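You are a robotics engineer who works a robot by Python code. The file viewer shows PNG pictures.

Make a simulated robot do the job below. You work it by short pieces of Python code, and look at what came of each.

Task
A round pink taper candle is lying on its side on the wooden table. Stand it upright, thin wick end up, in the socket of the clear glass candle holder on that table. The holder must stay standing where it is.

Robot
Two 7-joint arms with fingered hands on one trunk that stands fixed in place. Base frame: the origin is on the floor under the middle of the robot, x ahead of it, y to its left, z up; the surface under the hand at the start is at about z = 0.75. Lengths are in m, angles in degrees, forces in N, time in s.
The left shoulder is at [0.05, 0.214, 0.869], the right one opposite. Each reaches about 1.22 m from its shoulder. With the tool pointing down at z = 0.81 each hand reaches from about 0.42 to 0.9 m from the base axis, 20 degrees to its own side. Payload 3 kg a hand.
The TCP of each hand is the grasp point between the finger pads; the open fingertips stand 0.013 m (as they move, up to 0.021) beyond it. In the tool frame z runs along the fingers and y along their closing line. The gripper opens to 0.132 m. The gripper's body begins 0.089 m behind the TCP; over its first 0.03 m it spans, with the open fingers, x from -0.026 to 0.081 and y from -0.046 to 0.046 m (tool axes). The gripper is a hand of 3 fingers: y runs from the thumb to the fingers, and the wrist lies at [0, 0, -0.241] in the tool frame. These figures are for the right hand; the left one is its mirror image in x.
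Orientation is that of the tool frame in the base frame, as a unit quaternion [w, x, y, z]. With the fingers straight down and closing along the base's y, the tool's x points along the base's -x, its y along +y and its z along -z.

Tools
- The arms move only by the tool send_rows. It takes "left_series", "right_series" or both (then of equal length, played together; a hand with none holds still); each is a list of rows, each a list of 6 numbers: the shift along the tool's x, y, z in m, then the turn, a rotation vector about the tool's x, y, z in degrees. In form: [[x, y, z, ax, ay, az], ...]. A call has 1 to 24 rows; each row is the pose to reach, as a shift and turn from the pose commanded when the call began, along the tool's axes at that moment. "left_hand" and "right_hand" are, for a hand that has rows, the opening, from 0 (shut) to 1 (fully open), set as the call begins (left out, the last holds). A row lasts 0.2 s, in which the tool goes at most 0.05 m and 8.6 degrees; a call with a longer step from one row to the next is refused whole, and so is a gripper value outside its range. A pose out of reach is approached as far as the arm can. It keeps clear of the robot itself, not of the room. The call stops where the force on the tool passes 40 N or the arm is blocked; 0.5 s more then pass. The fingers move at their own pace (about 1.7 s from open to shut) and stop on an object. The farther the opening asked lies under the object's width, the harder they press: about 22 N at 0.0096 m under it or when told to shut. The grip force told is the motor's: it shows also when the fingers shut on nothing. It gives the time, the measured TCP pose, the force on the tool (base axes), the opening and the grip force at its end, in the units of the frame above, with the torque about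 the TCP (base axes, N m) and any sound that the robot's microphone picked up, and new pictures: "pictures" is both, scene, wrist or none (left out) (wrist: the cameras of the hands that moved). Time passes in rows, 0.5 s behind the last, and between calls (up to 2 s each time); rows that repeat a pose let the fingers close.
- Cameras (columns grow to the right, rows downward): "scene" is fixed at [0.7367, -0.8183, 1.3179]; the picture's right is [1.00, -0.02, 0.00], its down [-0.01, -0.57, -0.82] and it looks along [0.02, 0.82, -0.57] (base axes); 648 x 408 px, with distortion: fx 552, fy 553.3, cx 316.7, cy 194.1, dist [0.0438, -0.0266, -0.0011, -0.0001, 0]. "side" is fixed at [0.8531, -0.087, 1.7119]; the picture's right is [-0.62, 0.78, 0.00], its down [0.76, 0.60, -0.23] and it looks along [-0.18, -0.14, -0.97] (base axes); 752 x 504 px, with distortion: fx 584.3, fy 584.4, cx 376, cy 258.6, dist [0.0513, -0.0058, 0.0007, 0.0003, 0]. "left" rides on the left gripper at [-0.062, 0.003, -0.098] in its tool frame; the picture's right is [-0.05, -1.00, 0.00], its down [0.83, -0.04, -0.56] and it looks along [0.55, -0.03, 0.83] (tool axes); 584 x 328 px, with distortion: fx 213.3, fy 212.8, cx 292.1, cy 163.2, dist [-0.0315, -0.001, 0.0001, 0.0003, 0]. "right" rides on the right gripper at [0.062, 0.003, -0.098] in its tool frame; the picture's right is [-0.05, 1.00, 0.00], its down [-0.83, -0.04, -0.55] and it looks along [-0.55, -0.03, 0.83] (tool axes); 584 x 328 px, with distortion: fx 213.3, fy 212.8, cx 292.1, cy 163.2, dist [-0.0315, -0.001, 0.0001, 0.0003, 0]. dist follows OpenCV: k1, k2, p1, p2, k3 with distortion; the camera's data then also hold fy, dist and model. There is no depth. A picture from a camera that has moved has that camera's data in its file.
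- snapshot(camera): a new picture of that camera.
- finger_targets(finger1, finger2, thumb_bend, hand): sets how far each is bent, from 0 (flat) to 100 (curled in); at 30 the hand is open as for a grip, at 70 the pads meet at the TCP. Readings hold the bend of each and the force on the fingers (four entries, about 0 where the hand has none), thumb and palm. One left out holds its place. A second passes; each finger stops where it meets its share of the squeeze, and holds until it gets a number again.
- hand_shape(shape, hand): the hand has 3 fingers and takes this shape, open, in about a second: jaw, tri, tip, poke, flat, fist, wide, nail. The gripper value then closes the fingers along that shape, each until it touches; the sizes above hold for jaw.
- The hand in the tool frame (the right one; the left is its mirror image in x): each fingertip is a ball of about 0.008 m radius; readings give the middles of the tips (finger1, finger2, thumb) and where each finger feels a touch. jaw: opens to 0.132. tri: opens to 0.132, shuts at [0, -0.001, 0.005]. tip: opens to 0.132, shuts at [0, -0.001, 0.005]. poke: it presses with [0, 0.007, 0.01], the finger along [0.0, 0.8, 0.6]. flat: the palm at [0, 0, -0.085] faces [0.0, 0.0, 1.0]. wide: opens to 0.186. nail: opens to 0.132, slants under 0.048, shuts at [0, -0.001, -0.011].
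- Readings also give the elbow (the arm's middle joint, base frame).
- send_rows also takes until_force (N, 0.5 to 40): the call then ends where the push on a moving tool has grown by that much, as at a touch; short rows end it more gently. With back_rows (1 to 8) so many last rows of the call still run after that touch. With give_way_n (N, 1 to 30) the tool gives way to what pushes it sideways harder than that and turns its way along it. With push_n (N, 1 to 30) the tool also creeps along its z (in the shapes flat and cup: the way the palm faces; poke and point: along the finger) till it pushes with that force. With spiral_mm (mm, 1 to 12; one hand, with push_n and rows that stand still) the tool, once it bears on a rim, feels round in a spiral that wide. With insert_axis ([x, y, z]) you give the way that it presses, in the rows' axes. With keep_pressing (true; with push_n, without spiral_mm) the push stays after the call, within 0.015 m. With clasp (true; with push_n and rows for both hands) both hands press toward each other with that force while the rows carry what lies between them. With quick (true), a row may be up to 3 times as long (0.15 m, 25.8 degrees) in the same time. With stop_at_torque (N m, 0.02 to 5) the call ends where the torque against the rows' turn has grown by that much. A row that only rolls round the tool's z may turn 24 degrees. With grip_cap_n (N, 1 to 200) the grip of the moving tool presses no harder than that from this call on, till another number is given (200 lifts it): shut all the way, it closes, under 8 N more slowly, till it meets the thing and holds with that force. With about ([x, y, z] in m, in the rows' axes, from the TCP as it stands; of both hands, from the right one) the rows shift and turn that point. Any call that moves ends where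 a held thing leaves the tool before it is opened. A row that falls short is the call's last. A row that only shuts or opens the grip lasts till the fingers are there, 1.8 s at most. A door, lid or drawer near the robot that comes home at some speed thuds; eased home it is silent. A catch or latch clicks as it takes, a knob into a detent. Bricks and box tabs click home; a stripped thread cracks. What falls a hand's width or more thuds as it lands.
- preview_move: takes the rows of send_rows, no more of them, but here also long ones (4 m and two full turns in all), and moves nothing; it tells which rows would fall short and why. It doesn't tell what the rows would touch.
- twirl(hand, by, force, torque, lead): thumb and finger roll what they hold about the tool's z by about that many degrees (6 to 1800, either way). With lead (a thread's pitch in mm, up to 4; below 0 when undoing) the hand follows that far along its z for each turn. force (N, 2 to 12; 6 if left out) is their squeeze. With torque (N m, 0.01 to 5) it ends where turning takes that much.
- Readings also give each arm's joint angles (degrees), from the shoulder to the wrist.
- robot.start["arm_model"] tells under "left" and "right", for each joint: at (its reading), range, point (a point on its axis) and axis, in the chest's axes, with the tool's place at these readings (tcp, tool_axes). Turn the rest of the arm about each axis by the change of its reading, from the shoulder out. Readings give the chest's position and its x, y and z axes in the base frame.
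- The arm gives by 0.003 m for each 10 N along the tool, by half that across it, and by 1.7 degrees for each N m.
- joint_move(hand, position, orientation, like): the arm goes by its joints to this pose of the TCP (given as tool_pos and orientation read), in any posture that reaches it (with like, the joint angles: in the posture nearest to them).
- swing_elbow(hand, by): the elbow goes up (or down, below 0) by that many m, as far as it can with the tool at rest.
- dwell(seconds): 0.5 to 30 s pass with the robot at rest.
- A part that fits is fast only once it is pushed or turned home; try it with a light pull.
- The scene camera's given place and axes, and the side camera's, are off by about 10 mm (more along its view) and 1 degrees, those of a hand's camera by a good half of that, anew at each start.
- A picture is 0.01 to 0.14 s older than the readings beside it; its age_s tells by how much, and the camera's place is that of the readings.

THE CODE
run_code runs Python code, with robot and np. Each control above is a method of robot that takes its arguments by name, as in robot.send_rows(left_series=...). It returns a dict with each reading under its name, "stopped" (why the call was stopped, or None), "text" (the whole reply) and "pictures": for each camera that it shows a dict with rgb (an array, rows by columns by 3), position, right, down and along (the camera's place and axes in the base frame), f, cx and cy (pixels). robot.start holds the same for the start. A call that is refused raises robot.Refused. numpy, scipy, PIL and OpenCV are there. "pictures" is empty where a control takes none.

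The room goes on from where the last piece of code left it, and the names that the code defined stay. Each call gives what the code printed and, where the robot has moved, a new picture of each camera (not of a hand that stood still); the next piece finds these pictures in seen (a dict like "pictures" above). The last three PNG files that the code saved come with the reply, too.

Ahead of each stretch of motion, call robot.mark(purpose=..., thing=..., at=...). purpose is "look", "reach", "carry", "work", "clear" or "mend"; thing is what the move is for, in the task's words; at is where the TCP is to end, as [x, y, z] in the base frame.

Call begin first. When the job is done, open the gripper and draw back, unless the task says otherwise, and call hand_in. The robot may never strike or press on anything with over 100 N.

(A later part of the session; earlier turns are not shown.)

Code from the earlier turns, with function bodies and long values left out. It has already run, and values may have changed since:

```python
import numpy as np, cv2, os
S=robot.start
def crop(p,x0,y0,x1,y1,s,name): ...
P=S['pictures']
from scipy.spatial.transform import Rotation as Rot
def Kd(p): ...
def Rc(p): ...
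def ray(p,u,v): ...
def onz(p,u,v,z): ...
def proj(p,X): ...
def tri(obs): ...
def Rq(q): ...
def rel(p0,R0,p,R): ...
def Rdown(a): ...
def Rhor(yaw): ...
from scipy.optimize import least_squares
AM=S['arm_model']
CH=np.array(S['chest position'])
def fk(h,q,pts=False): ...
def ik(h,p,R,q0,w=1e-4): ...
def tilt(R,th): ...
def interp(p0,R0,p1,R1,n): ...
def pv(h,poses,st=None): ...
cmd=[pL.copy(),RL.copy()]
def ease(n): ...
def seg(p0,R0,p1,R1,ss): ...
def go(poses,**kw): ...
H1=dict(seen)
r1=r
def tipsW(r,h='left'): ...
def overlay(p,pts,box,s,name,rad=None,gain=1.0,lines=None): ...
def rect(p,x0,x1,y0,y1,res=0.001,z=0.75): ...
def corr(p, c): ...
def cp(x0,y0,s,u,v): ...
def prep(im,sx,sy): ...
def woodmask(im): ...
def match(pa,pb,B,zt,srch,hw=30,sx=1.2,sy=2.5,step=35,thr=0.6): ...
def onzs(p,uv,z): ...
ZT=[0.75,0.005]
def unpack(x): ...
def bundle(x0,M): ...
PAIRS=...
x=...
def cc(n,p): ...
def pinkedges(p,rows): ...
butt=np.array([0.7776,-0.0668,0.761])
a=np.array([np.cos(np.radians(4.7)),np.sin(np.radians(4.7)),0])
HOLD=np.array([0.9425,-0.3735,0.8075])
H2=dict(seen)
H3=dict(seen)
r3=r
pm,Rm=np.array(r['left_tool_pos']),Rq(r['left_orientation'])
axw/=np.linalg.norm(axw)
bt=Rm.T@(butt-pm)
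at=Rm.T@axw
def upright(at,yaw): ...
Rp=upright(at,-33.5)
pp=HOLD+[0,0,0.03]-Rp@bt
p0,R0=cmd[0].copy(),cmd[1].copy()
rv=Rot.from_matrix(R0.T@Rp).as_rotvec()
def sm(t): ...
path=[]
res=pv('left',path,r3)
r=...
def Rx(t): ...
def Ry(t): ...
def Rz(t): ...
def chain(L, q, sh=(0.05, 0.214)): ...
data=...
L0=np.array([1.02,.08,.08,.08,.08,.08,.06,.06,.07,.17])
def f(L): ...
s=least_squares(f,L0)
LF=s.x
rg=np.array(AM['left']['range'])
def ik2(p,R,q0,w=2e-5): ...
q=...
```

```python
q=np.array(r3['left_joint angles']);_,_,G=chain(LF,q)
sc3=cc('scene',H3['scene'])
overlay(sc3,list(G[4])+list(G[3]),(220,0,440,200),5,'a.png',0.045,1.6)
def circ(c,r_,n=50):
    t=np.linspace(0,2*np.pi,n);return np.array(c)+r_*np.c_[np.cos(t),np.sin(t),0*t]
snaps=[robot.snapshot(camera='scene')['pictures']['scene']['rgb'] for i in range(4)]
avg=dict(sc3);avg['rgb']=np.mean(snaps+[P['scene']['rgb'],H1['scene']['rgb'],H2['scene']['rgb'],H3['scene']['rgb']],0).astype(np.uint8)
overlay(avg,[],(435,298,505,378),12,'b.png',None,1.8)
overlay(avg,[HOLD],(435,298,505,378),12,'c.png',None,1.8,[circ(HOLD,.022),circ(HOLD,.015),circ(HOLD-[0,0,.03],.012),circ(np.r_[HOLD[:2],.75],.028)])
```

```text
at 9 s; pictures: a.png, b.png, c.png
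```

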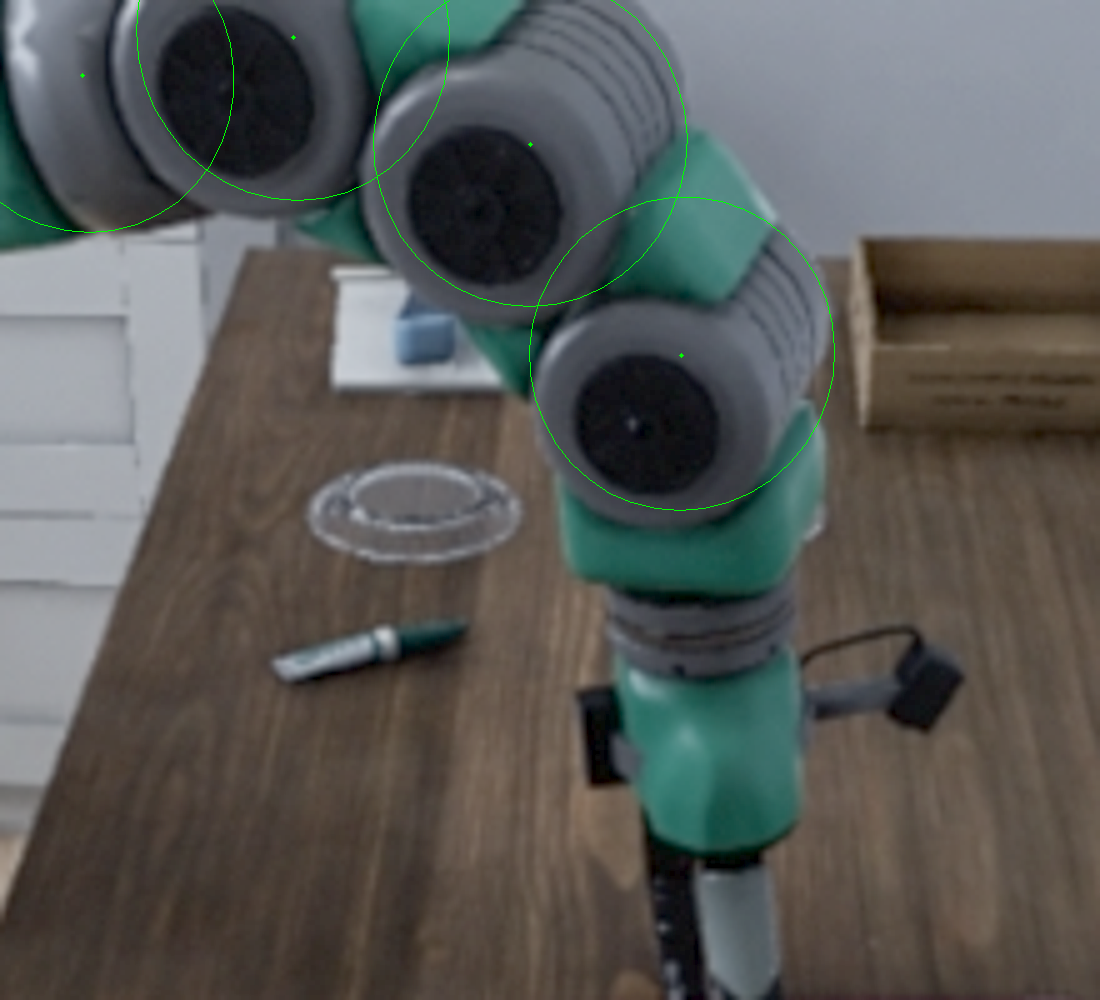

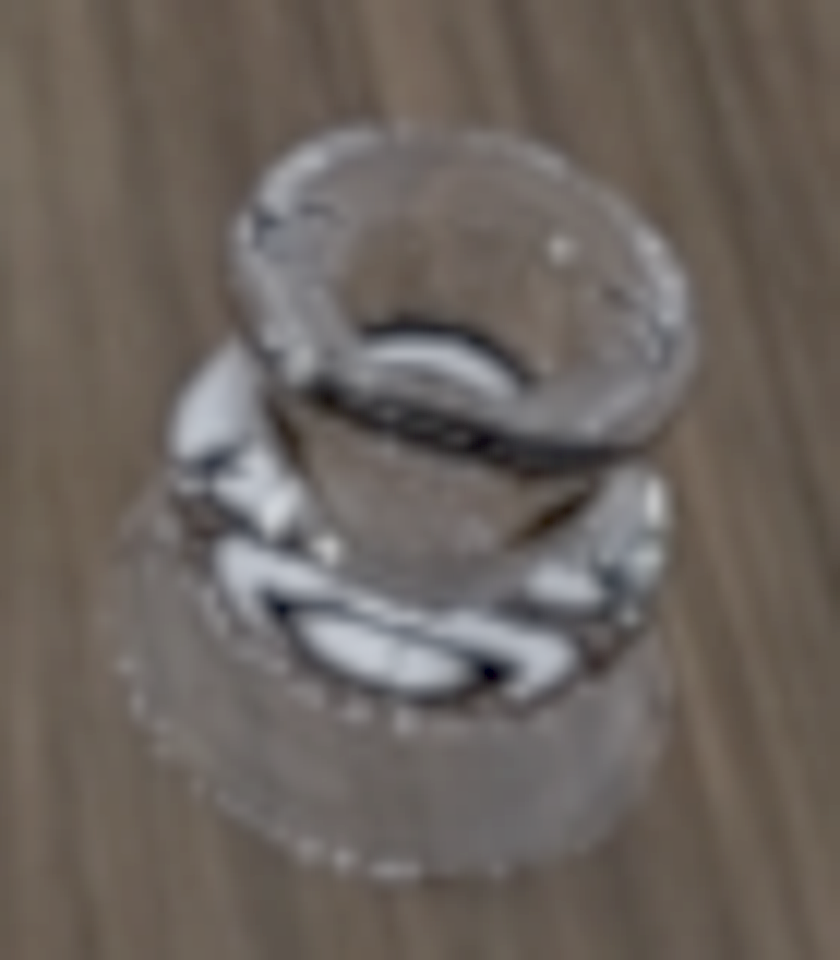

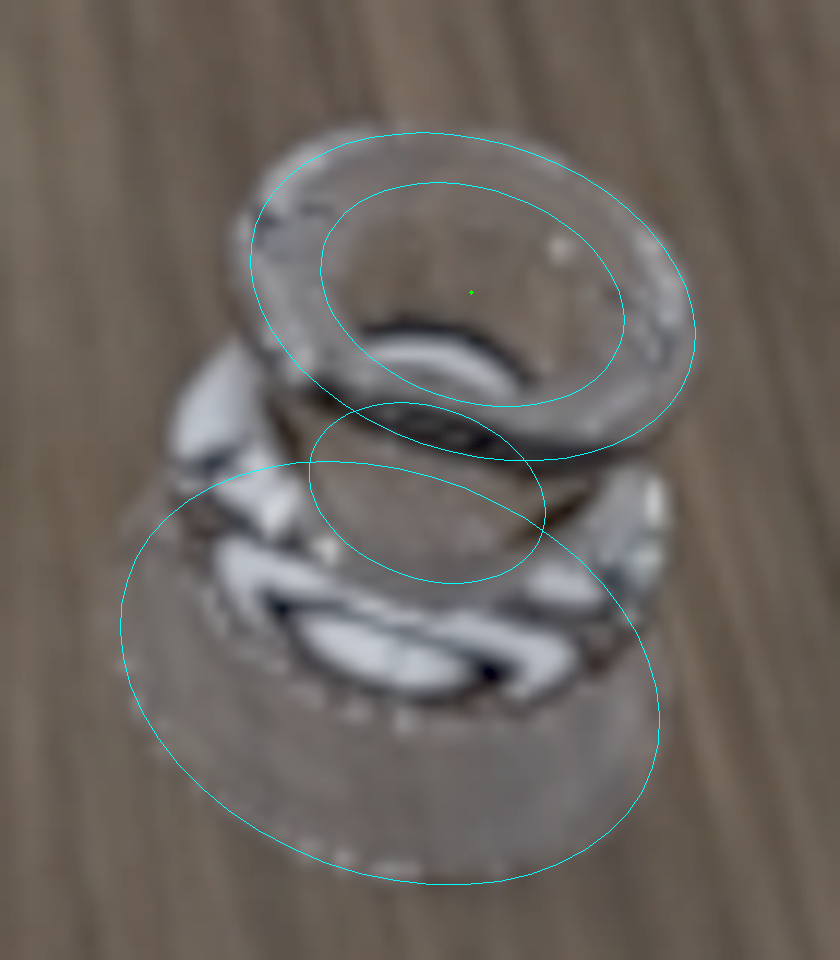

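```python
SH=np.array([0.05,0.214])
def azim(p): return np.degrees(np.arctan2(p[1]-SH[1],p[0]-SH[0]))
def dec(p,R): # in-plane frame: pitch about y, lean about x, roll about z
    return Rot.from_matrix(Rz(azim(p)).T@R).as_euler('YXZ',degrees=True)
def comp(p,e): return Rz(azim(p))@Rot.from_euler('YXZ',e,degrees=True).as_matrix()
p0,R0=cmd[0].copy(),cmd[1].copy()
Rp=upright(at,-33.3);pp=HOLD+[0,0,0.03]-Rp@bt
e0,e1=dec(p0,R0),dec(pp,Rp);print(e0,e1)
path=[];q=np.array(r3['left_joint angles'])
for t in np.linspace(0,1,25)[1:]:
    sxy=sm((t-0.05)/0.95);sr=sm((t-0.02)/0.98);sz=sm(t/0.6);sl=sm((t-0.05)/0.45)
    p=p0+(pp-p0)*np.array([sxy,sxy,sz])+[0,0,0.015*np.sin(np.pi*sxy)]
    R=comp(p,e0+(e1-e0)*np.array([sr,sl,sr]));path.append((p,R))
    q,e=ik2(p,R,q);print(q.round(1),round(e,4),(p+R@bt).round(3))
print(max(np.degrees(Rot.from_matrix(A[1].T@B_[1]).magnitude()) for A,B_ in zip(path,path[1:])))
res=pv('left',path,r3);print(res)
if res.startswith('every'):
    robot.mark(purpose='carry',thing='pink taper candle',at=[float(x) for x in pp])
    r=go(path)
```

```text
[174.5091  -2.4224 -23.7346] [82.7226 -0.0148  0.122 ]
[-20.1  31.2  -0.1  -4.3  -2.6  32.7 114.4] 0.0 [ 0.777 -0.067  0.764]
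[-20.2  29.7  -0.   -2.   -2.5  30.8 114.4] 0.0 [ 0.777 -0.068  0.768]
[-20.3  28.3  -0.1   0.1  -2.4  28.9 114.2] 0.0 [ 0.779 -0.071  0.774]
[-20.3  26.9  -0.3   2.   -2.2  26.9 113.8] 0.0 [ 0.781 -0.077  0.783]
[-20.3  25.6  -0.5   3.9  -1.8  24.7 113.2] 0.0 [ 0.784 -0.085  0.794]
[-20.4  24.3  -0.8   5.7  -1.4  22.3 112.3] 0.0 [ 0.789 -0.095  0.805]
[-20.5  23.1  -1.2   7.4  -0.8  19.8 111.1] 0.0 [ 0.795 -0.107  0.818]
[-20.7  22.   -1.6   9.   -0.   17.1 109.7] 0.0 [ 0.802 -0.122  0.829]
[-21.   21.1  -2.   10.5   0.8  14.2 108. ] 0.0 [ 0.81  -0.138  0.84 ]
[-21.4  20.4  -2.4  11.8   1.7  11.2 106.1] 0.0 [ 0.819 -0.157  0.85 ]
[-22.   20.   -2.7  12.9   2.6   8.1 104.1] 0.0 [ 0.83  -0.176  0.857]
[-22.7  19.9  -3.   13.9   3.5   5.  101.9] 0.0 [ 0.841 -0.197  0.861]
[-23.9  20.1  -2.9  14.6   4.5   1.8  99.2] 0.0 [ 0.853 -0.218  0.863]
[-24.4  20.6  -3.3  15.    1.5  -1.3 101.1] 0.0 [ 0.866 -0.239  0.861]
[-25.2  21.5  -3.3  15.    3.2  -4.1  97.7] 0.0 [ 0.878 -0.261  0.857]
[-25.8  22.6  -3.4  14.7   3.7  -6.6  95.6] 0.0 [ 0.89  -0.281  0.852]
[-26.5  23.8  -3.4  14.    3.9  -8.7  93.8] 0.0 [ 0.901 -0.301  0.849]
[-27.1  25.2  -3.4  12.9   3.8 -10.3  92.2] 0.0 [ 0.911 -0.319  0.845]
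[-27.7  26.6  -3.2  11.7   3.5 -11.4  90.7] 0.0 [ 0.921 -0.335  0.843]
[-28.4  28.   -3.   10.3   3.1 -12.1  89.6] 0.0 [ 0.928 -0.348  0.841]
[-29.   29.3  -2.7   8.9   2.7 -12.4  88.8] 0.0 [ 0.934 -0.359  0.839]
[-29.6  30.4  -2.5   7.6   2.3 -12.4  88.2] 0.0 [ 0.939 -0.367  0.838]
[-30.   31.1  -2.3   6.6   2.  -12.3  88. ] 0.0 [ 0.942 -0.372  0.838]
[-30.1  31.4  -2.2   6.3   1.9 -12.2  87.9] 0.0 [ 0.942 -0.374  0.838]
6.5462830169037804
every row is in reach
clock: 14.6
left_tool_pos: [0.9377, -0.3685, 0.9021]
left_orientation: [0.718, 0.19, 0.634, -0.214]
left_contact_force: [0.0, -0.5, -0.2]
left_moment: [-0.02, 0.01, -0.02]
left_opening: 0.015
left_finger_force: 16.1
left_shape: jaw
left_bend: [67.0, 66.0, 65.0]
left_finger forces: [5.6, 7.7, 0.0, 0.0, 13.6, 0.0]
left_fingertips: [[-0.0117, 0.0132, 0.005], [0.0121, 0.0141, 0.0047], [0.0, -0.0157, 0.003]]
left_touch: [[-0.0109, 0.008, 0.0074], [0.0126, 0.0087, 0.0056], [0.0001, -0.0103, 0.0042]]
left_joint angles: [-27.0, 31.8, -4.3, 5.6, 3.8, -11.7, 85.7]
left_elbow: [0.5145, -0.0823, 0.9659]
left joints allow a turn about the tool's z of: [290.0, -110.0]
at 15 s; pictures: scene, left, side
```

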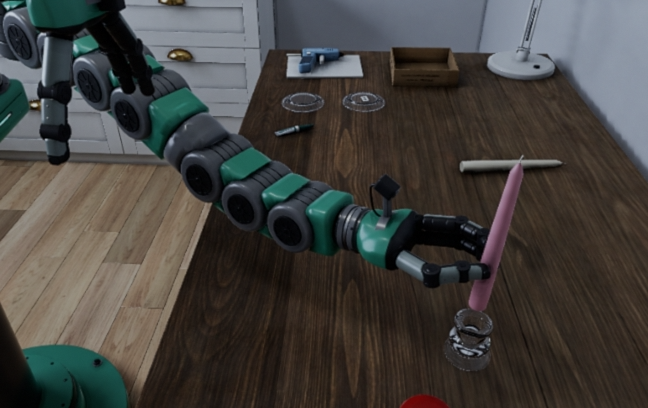

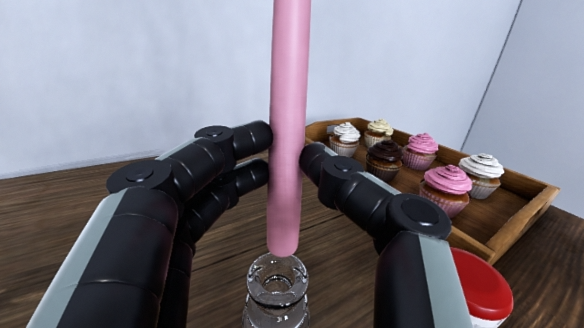

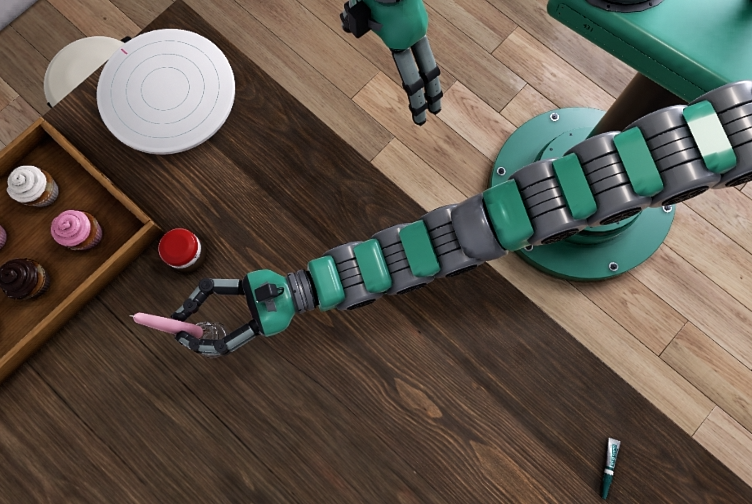

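```python
H4=dict(seen); r4=r
pm,Rm=np.array(r['left_tool_pos']),Rq(r['left_orientation'])
bw=pm+Rm@bt;aw=Rm@at;print(bw,aw)
sc4,sd4,lf4=cc('scene',H4['scene']),cc('side',H4['side']),cc('left',H4['left'])
def model(bw,aw,Hc): return [circ(Hc,.0225),circ(Hc,.014),circ(bw,.0108),np.linspace(bw,bw+aw*.2,10),circ(bw+aw*.188,.0063)]
overlay(sc4,[HOLD,bw,bw+aw*.2],(440,145,550,375),5,'a.png',None,1.5,model(bw,aw,HOLD))
overlay(lf4,[HOLD,bw],(230,215,330,328),9,'b.png',None,1.5,model(bw,aw,HOLD))
overlay(sd4,[HOLD,bw,bw+aw*.2],(120,290,250,370),8,'c.png',None,1.5,model(bw,aw,HOLD))
```

```text
[ 0.9423 -0.3723  0.8366] [ 0.0031 -0.0013  1.    ]
at 15 s; pictures: a.png, b.png, c.png
```

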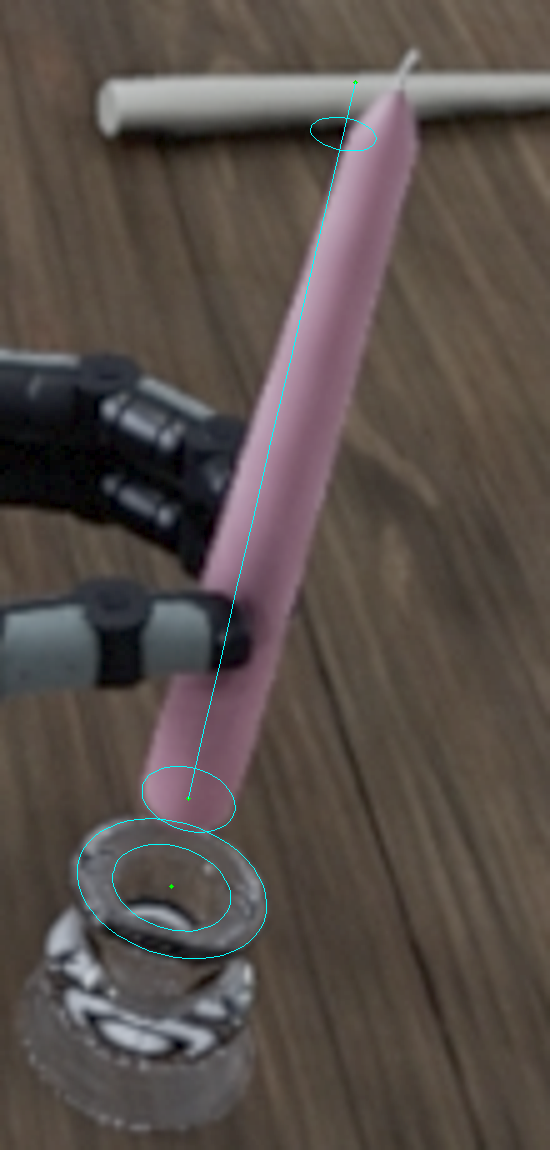

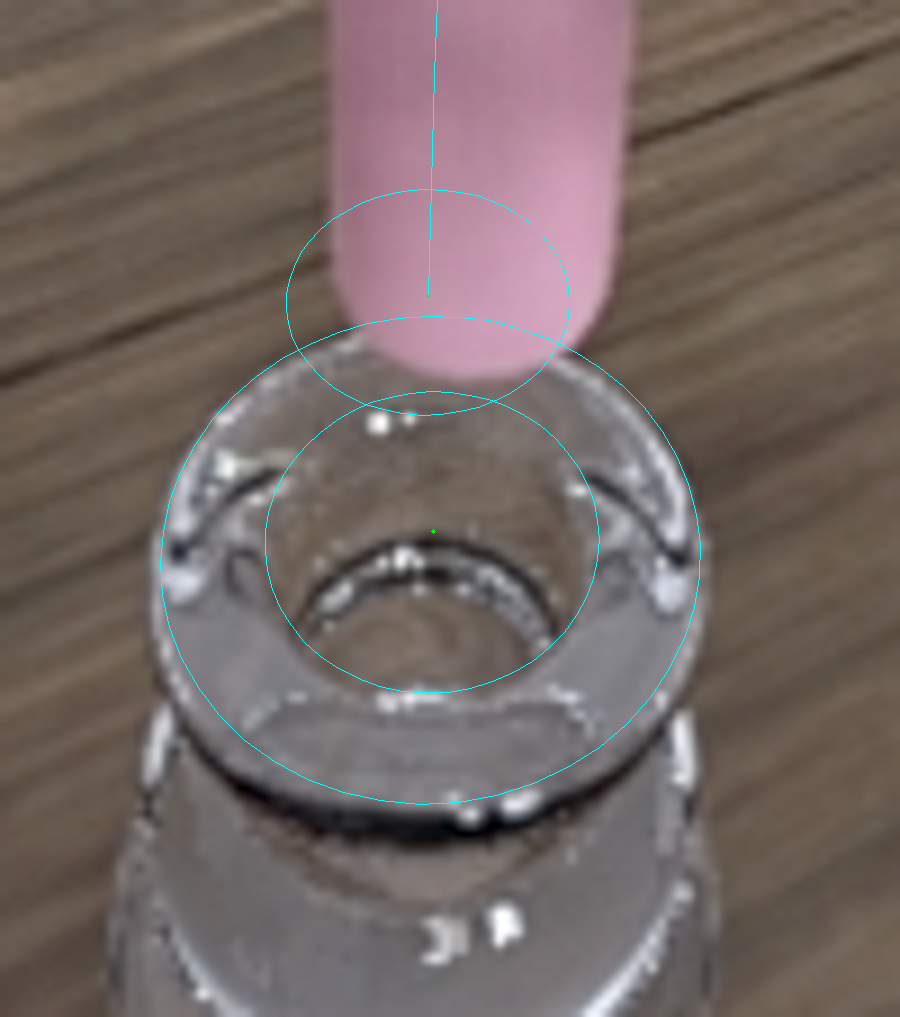

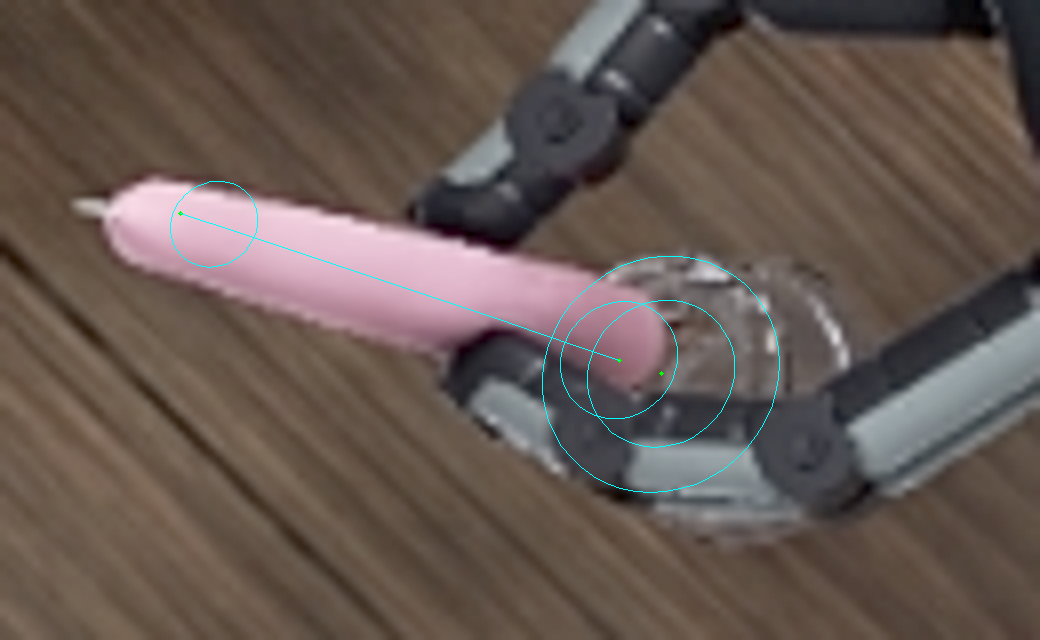

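```python
PAIRS+= [('side',P['side'],'left',H4['left']),('side',P['side'],'left',H2['left'])]
tL4=tipsW(r4)
ZT[:]=[0.75,0.001]
for srch in [8,6]:
    C,zt=unpack(x);M=[]
    for na,pa,nb,pb in PAIRS:
        m=match(corr(pa,C[na]),corr(pb,C[nb]),(0.52,1.15,-0.6,0.3),zt,srch,hw=30 if nb!='left' else 20,step=35 if nb!='left' else 20,sx=1.2 if nb!='right' else 2.2);M.append(((na,pa,nb,pb),m))
        print(nb,len(m),np.median([k[4] for k in m],0) if m else None,np.std([k[4] for k in m],0) if m else None)
    s=bundle(x,M);x=s.x;print(s.cost,len(s.fun))
C,zt=unpack(x);print(C,zt)
sc4,sd4,lf4=cc('scene',H4['scene']),cc('side',H4['side']),cc('left',H4['left'])
sc,sd,rt=cc('scene',P['scene']),cc('side',P['side']),cc('right',P['right'])
from scipy.ndimage import map_coordinates as mc
def pinkness(p):
    im=p['rgb'].astype(float);return im[...,0]+im[...,2]-2*im[...,1]
def silh(p,b,ax,r0,r1,ds):
    out=[]
    for d in ds:
        c=b+ax*d;v=c-p['position'];v-=ax*(v@ax);D=np.linalg.norm(v);v/=D;n=np.cross(ax,v);rr=r0+(r1-r0)*d/.188
        for sg in (-1,1):
            nn=sg*n*np.sqrt(1-(rr/D)**2)-v*rr/D;out.append((c+nn*rr,nn))
    return out
def edgepts(p,pts,w=4):
    pk=pinkness(p);lum=p['rgb'].astype(float)[...,2];E=[]
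    for X,n,tang in pts:
        u=proj(p,X)[0];t_=proj(p,X+tang*1e-3)[0]-u;t_/=np.linalg.norm(t_);dn=np.array([-t_[1],t_[0]])
        if dn@(proj(p,X+n*1e-3)[0]-u)<0: dn=-dn
        ts=np.arange(-w,w+.01,.25);pr=mc(pk,[u[1]+ts*dn[1],u[0]+ts*dn[0]],order=1,mode='nearest')
        hi,lo=pr[:4].mean(),pr[-4:].mean()
        if hi<30 or lo>15 or not(2<u[1]<pk.shape[0]-2): continue
        k=np.where(pr>(hi+lo)/2)[0][-1]
        if k>=len(ts)-1: continue
        tt=ts[k]+.25*(pr[k]-(hi+lo)/2)/(pr[k]-pr[k+1]);E.append(u+tt*dn)
    return np.array(E)
def fitcandle(views,b,ax,tipobs,r0=.0108,r1=.0068,butt_views=(0,1,2),dmin=0.003):
    for it,w in enumerate([7,5,4,4]):
        Es=[];Bs=[]
        for i,p in enumerate(views):
            Es.append(edgepts(p,[(X,n,ax) for X,n in silh(p,b,ax,r0,r1,np.arange(dmin,0.18,0.004))],w))
            v=p['position']-b;v-=ax*(v@ax);v/=np.linalg.norm(v);n=np.cross(ax,v)
            pts=[(b+r0*(np.cos(t)*v+np.sin(t)*n),np.cos(t)*v+np.sin(t)*n,-np.sin(t)*v+np.cos(t)*n) for t in np.linspace(-1.1,1.1,11)]
            Bs.append(edgepts(p,pts,w) if i in butt_views else [])
        def f(y):
            b_=y[:3];a_=np.r_[y[3:5],1];a_/=np.linalg.norm(a_);res=[]
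            for p,E,Bq in zip(views,Es,Bs):
                o=p['position']
                for u in E:
                    _,rr=ray(p,*u);n=np.cross(rr,a_);n/=np.linalg.norm(n);dist=abs((b_-o)@n)
                    st=np.linalg.lstsq(np.c_[a_,-rr],o-b_,rcond=None)[0]
                    res.append((dist-(y[5]+(y[6]-y[5])*st[0]/.188))*p['f']/st[1])
                for u in Bq:
                    _,rr=ray(p,*u);t=((b_-o)@a_)/(rr@a_);res.append((np.linalg.norm(o+rr*t-b_)-y[5])*p['f']/t)
            for p,u in tipobs: res+=list((proj(p,b_+a_*y[7])[0]-u)*1.0)
            res+=[(y[7]-.2005)/.002,(y[5]-.0108)/.001]
            return np.array(res)
        s=least_squares(f,np.r_[b,ax[:2]/ax[2],r0,r1,.2],loss='soft_l1',f_scale=.5,x_scale=.001);y=s.x
        b=y[:3];ax=np.r_[y[3:5],1];ax/=np.linalg.norm(ax);r0,r1=y[5:7]
        print([len(e) for e in Es],[len(e) for e in Bs],y,np.std(s.fun).round(2))
    return b,ax,r0,r1
tobs=[(sc4,cp(440,145,5,400,88)),(sd4,cp(120,290,8,104,211))]
T4=tri([(p,*u) for p,u in tobs]);print(T4)
b0=bw+[0.001,-0.003,0];a0=T4[0]-b0;a0/=np.linalg.norm(a0)
b4,a4,rA,rB=fitcandle([sc4,sd4,lf4],b0,a0,tobs)
print(b4,a4,np.degrees(np.arccos(a4[2])),Rm.T@(b4-pm),Rm.T@a4)
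```

```text
scene 142 [-0. -0.] [0.0001 0.0004]
left 102 [0.     0.0001] [0.0003 0.0017]
right 160 [ 0. -0.] [0.0002 0.0007]
left 75 [ 0.     -0.0002] [0.0002 0.0008]
left 11 [ 0.0004 -0.0008] [0.0004 0.0027]
left 31 [-0.0002 -0.0007] [0.0004 0.0019]
144.947839618377 1099
scene 145 [-0.  0.] [0.0001 0.0004]
left 92 [-0.      0.0001] [0.0002 0.0012]
right 157 [0. 0.] [0.0002 0.0007]
left 74 [-0.  0.] [0.0002 0.0008]
left 9 [ 0.     -0.0001] [0.0003 0.0015]
left 29 [-0.     -0.0008] [0.0003 0.0017]
125.13557394887115 1069
{'scene': array([ 0.0019,  0.0075, -0.0197, -0.0016,  0.005 ,  0.0064]), 'side': array([-0.0049, -0.0087,  0.0073, -0.0001, -0.0075,  0.0153]), 'left': array([ 0.0053, -0.0024,  0.005 , -0.0036,  0.0031, -0.0023]), 'right': array([ 0.009 ,  0.001 , -0.0047, -0.0021, -0.0076, -0.0044])} 0.7501782772840898
(array([ 0.9487, -0.3799,  1.0402]), [0.0001, 0.0001])
[80, 87, 66] [11, 11, 11] [ 0.9398 -0.3749  0.8407  0.0444 -0.0247  0.0106  0.0069  0.1999] 0.96
[79, 86, 66] [11, 11, 11] [ 0.9401 -0.375   0.8407  0.0427 -0.0245  0.0106  0.0069  0.1999] 0.85
[83, 77, 65] [11, 11, 11] [ 0.9403 -0.375   0.8407  0.041  -0.0242  0.0108  0.0068  0.1999] 0.57
[83, 76, 65] [11, 11, 11] [ 0.9404 -0.375   0.8407  0.0408 -0.0242  0.0108  0.0068  0.1999] 0.54
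[ 0.9404 -0.375   0.8407] [ 0.0408 -0.0242  0.9989] 2.717417988926822 [ 0.0616 -0.0041 -0.0018] [-0.9854  0.0037  0.1702]
at 15 s; pictures: none, as the robot has not moved
```

```python
obs=[(sc,*cp(435,298,12,464,292)),(sd,*cp(170,300,10,332,370)),(rt,*cp(285,190,12,396,507)),(lf4,*cp(230,215,9,431,548))]
Hc,e=tri(obs);print(Hc,e)
print(tri([obs[0],obs[3]]),tri([obs[0],obs[1]]))
def circ3(c,ax,r_):
    e1=np.cross(ax,[0,1,0.]);e1/=np.linalg.norm(e1);e2=np.cross(ax,e1);t=np.linspace(0,2*np.pi,50);return c+r_*(np.outer(np.cos(t),e1)+np.outer(np.sin(t),e2))
def model(b,ax,Hc): return [circ(Hc,.023),circ(Hc,.0135),circ(Hc-[0,0,.023],.012),circ3(b,ax,.0108),np.linspace(b,b+ax*.2,10)]
overlay(sc4,[Hc],(440,270,510,375),9,'a.png',None,1.5,model(b4,a4,Hc))
overlay(lf4,[Hc],(230,215,330,328),9,'b.png',None,1.5,model(b4,a4,Hc))
overlay(sd,[Hc],(175,310,245,370),12,'c.png',None,1.5,model(b4,a4,Hc)[:3])
```

```text
[ 0.942  -0.3724  0.8079] [0.0004, 0.0005, 0.0011, 0.0009]
(array([ 0.9416, -0.3725,  0.8073]), [0.0003, 0.0003]) (array([ 0.9422, -0.3721,  0.807 ]), [0.0002, 0.0002])
at 15 s; pictures: a.png, b.png, c.png
```

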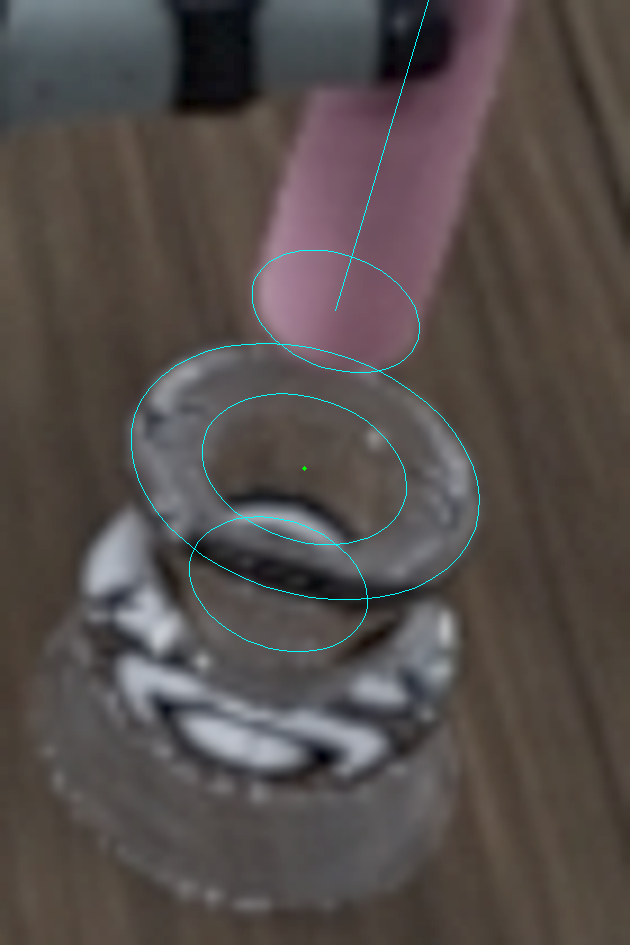

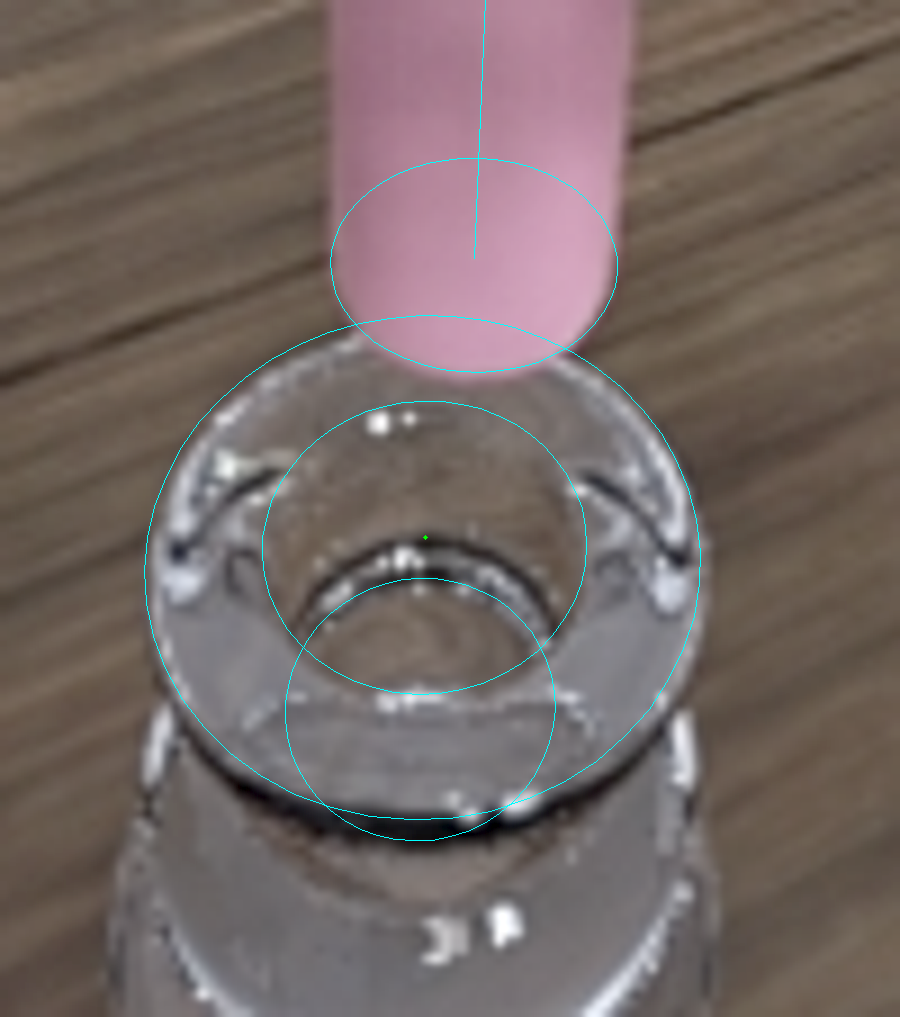

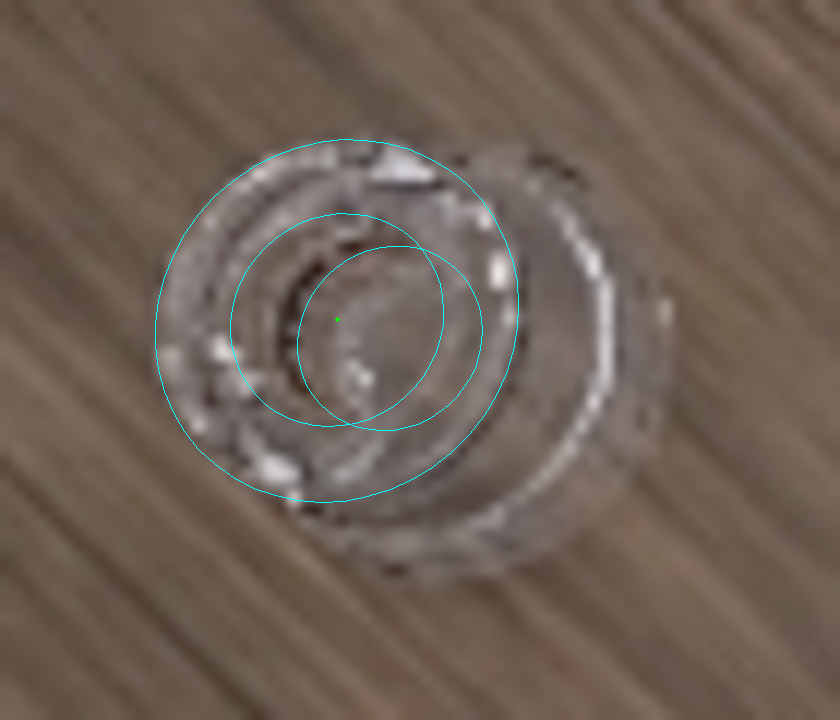

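```python
Hc=np.array([0.9417,-0.3726,0.8078])
bt=Rm.T@(b4-pm);at=Rm.T@a4
v=np.cross(a4,[0,0,1.]);dR=Rot.from_rotvec(v/np.linalg.norm(v)*np.arcsin(np.linalg.norm(v))).as_matrix()
Rdes=dR@Rm;pdes=Hc+[0,0,0.005]-Rdes@bt
print('cmd-meas',cmd[0]-pm,np.degrees(Rot.from_matrix(cmd[1]@Rm.T).as_rotvec()))
Rt=dR@cmd[1];pt=pdes+0.5*(cmd[0]-pm)
path=seg(cmd[0],cmd[1],pt,Rt,ease(6))
q=np.array(r4['left_joint angles'])
for dz in [0,-0.027,-0.036]:
    q,e=ik2(pt+[0,0,dz],Rt,q);print(q.round(1),round(e,4),np.array(chain(LF,q)[2][4])[:,2])
res=pv('left',path+[(pt+[0,0,-z],Rt) for z in (0.01,0.02,0.03,0.038)],r4);print(res)
if res.startswith('every'):
    robot.mark(purpose='carry',thing='pink taper candle',at=[float(x_) for x_ in pt+[0,0,-0.027]])
    r=go(path)
```

```text
cmd-meas [-0.     -0.0011  0.0009] [-0.0774 -0.1795 -0.024 ]
[-27.2  33.7  -3.9   4.5   2.1 -13.   86.4] 0.0 [0.8566 0.8359 0.832 ]
[-28.8  35.5  -2.8   2.6   1.  -12.3  87.2] 0.0 [0.8268 0.808  0.805 ]
[-29.6  36.4  -2.3   1.6   0.5 -11.8  87.8] 0.0 [0.816  0.7984 0.796 ]
every row is in reach
clock: 16.3
left_tool_pos: [0.936, -0.3644, 0.8747]
left_orientation: [0.734, 0.185, 0.616, -0.218]
left_contact_force: [-0.7, -0.4, 0.6]
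left_moment: [0.01, -0.06, -0.01]
left_opening: 0.015
left_finger_force: 16.4
left_shape: jaw
left_bend: [67.0, 66.0, 65.0]
left_finger forces: [5.6, 7.5, 0.0, 0.0, 13.6, 0.0]
left_fingertips: [[-0.0117, 0.0132, 0.005], [0.0121, 0.0141, 0.0047], [0.0, -0.0157, 0.003]]
left_touch: [[-0.011, 0.0073, 0.0063], [0.0116, 0.0088, 0.006], [0.0001, -0.0091, 0.0048]]
left_joint angles: [-26.2, 34.0, -4.6, 3.9, 2.5, -12.5, 85.6]
left_elbow: [0.5119, -0.0761, 0.9229]
left joints allow a turn about the tool's z of: [270.0, -90.0]
at 16 s; pictures: scene, left, side
```

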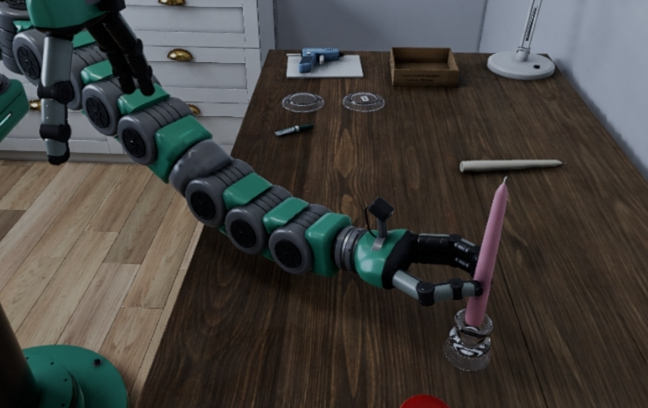

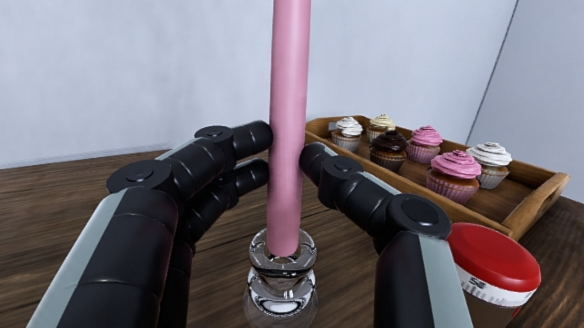

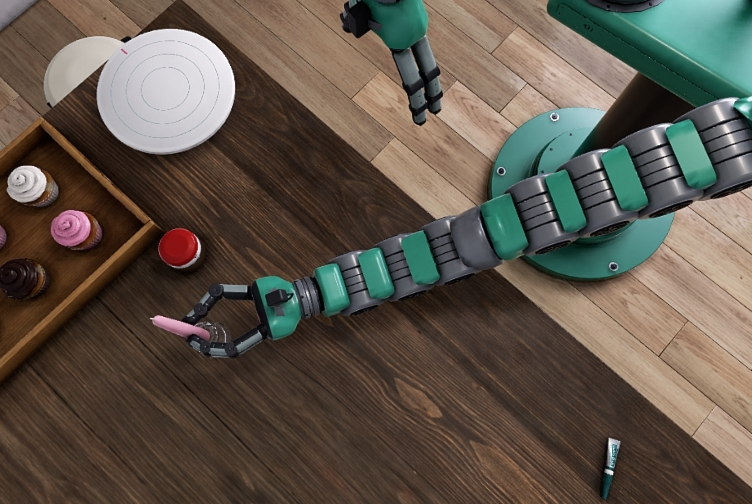

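```python
H5=dict(seen); r5=r
pm,Rm=np.array(r['left_tool_pos']),Rq(r['left_orientation'])
bw=pm+Rm@bt;aw=Rm@at;print(bw,aw)
sc5,sd5,lf5=cc('scene',H5['scene']),cc('side',H5['side']),cc('left',H5['left'])
b5,a5,_,_=fitcandle([sc5,sd5,lf5],bw,aw,[])
print(b5,a5,b5-Hc)
overlay(sc5,[Hc],(440,280,510,375),9,'a.png',None,1.5,model(b5,a5,Hc))
overlay(lf5,[Hc],(230,195,335,310),9,'b.png',None,1.5,model(b5,a5,Hc))
```

```text
[ 0.9413 -0.3725  0.8137] [-0.0017  0.0019  1.    ]
[78, 90, 66] [11, 11, 11] [ 0.9411 -0.3714  0.8108  0.0005  0.0037  0.0104  0.0069  0.2005] 1.35
[81, 78, 66] [11, 11, 11] [ 0.9416 -0.3715  0.8107 -0.0024  0.0033  0.0107  0.0069  0.2005] 0.83
[84, 76, 65] [11, 9, 11] [ 0.9418 -0.3715  0.8108 -0.0033  0.0032  0.0108  0.0069  0.2005] 0.56
[84, 76, 65] [11, 8, 11] [ 0.9418 -0.3714  0.8108 -0.0034  0.003   0.0108  0.0069  0.2005] 0.54
[ 0.9418 -0.3714  0.8108] [-0.0034  0.003   1.    ] [0.0001 0.0012 0.003 ]
at 16 s; pictures: a.png, b.png
```

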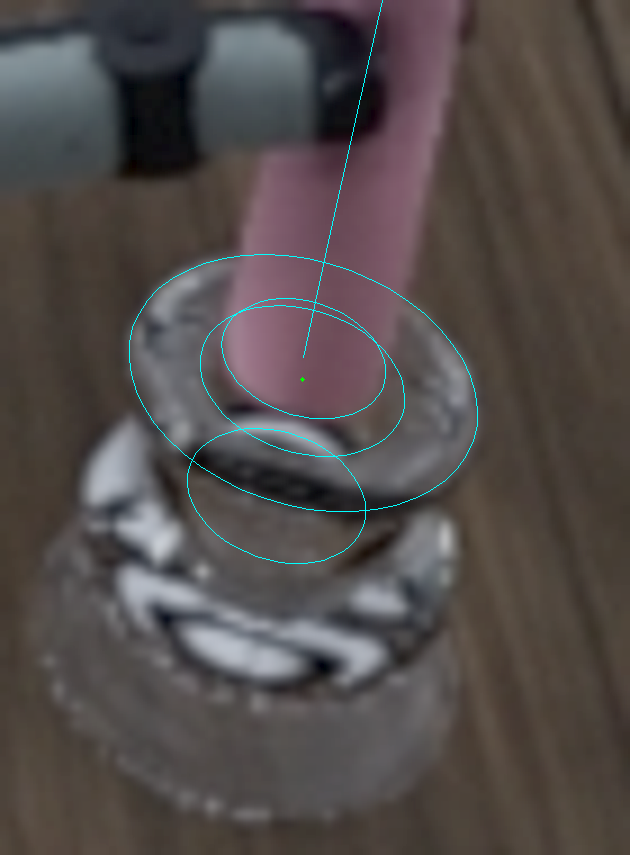

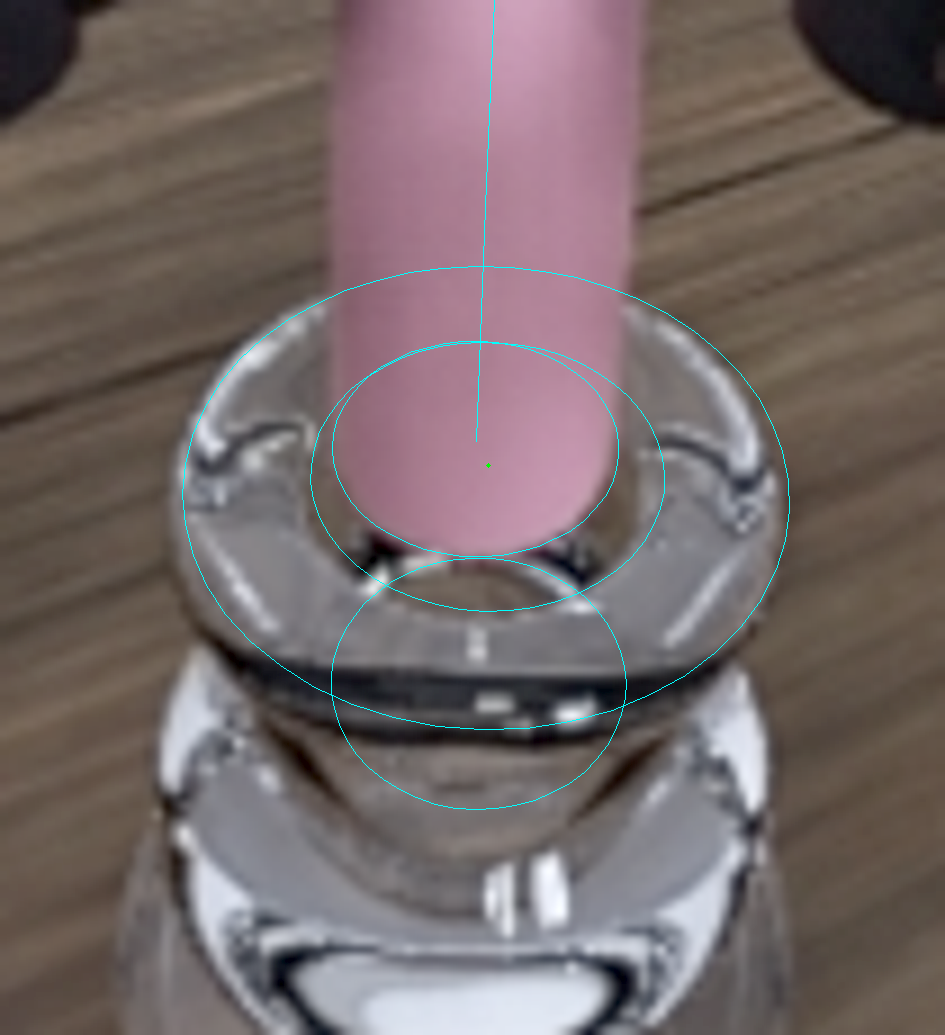

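```python
p0,R0=cmd[0].copy(),cmd[1].copy()
zs=[0.003,0.007,0.011,0.015,0.018,0.021,0.023,0.025,0.027,0.029,0.031,0.033]
path=[(p0+np.array([0,-0.0003*min(1,z/0.003),-z]),R0) for z in zs]
robot.mark(purpose='carry',thing='pink taper candle',at=[float(x_) for x_ in p0+[0,0,-0.026]])
r=go(path,until_force=4)
```

```text
clock: 19.1
left_tool_pos: [0.9352, -0.3655, 0.8407]
left_orientation: [0.734, 0.185, 0.616, -0.218]
left_contact_force: [0.7, 0.4, -0.1]
left_moment: [0.06, -0.02, -0.04]
left_opening: 0.015
left_finger_force: 15.7
left_shape: jaw
left_bend: [67.0, 66.0, 65.0]
left_finger forces: [5.5, 7.8, 0.0, 0.0, 13.7, 0.0]
left_fingertips: [[-0.0117, 0.0132, 0.005], [0.0121, 0.0141, 0.0047], [0.0, -0.0157, 0.003]]
left_touch: [[-0.0112, 0.008, 0.0075], [0.0123, 0.0091, 0.005], [0.0003, -0.0095, 0.0048]]
left_joint angles: [-30.3, 36.5, -1.8, 1.2, 0.3, -11.4, 88.2]
left_elbow: [0.5093, -0.0788, 0.8755]
left joints allow a turn about the tool's z of: [270.0, -80.0]
at 19 s; pictures: scene, left, side
```

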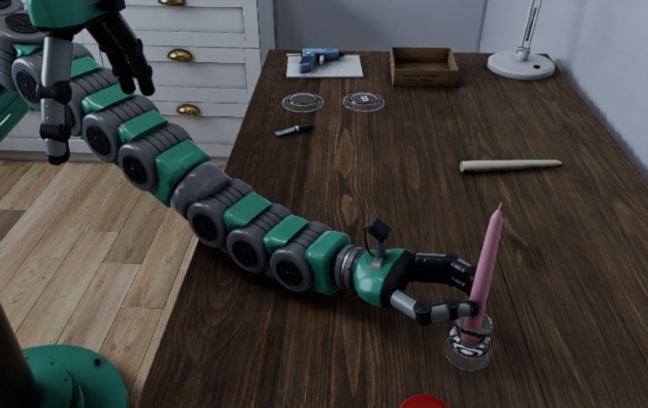

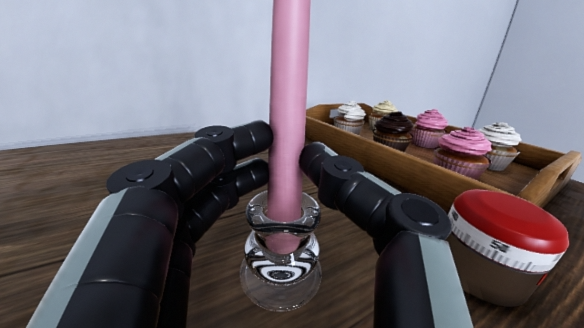

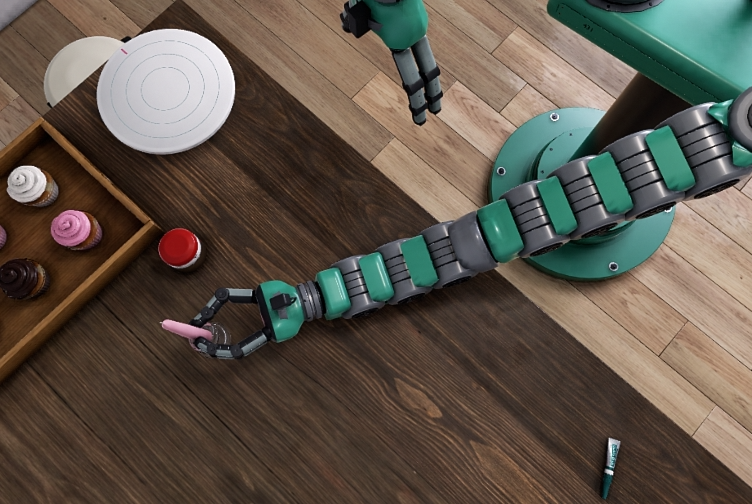

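```python
H6=dict(seen); r6=r
pm,Rm=np.array(r['left_tool_pos']),Rq(r['left_orientation'])
bw=pm+Rm@bt;aw=Rm@at;print(bw,aw)
sc6,sd6,lf6=cc('scene',H6['scene']),cc('side',H6['side']),cc('left',H6['left'])
q=np.array(r6['left_joint angles']);pp_,_,G=chain(LF,q);print(pp_-pm,np.array(G[4]),G[3])
yv=Rm[:,1]
LL=[circ3(c-yv*0.03,yv,0.036) for c in G[4]]+[np.array([np.r_[(c-yv*0.03)[:2],0.75],c-yv*0.03]) for c in G[4]]
overlay(sc6,[c-yv*0.04 for c in G[4]],(170,180,410,330),5,'a.png',None,2.0,LL)
overlay(lf6,[],(225,175,340,320),7,'b.png',None,1.5)
overlay(sc6,[Hc],(440,280,510,375),9,'c.png',None,1.5,[circ(Hc,.023)])
```

```text
[ 0.9405 -0.3736  0.7797] [-0.0017  0.0019  1.    ]
[ 0.0031 -0.0003  0.0004] [[ 0.6147 -0.1517  0.8177]
 [ 0.6754 -0.1925  0.801 ]
 [ 0.7378 -0.234   0.7991]] [array([ 0.5614, -0.1154,  0.8468])]
at 19 s; pictures: a.png, b.png, c.png
```

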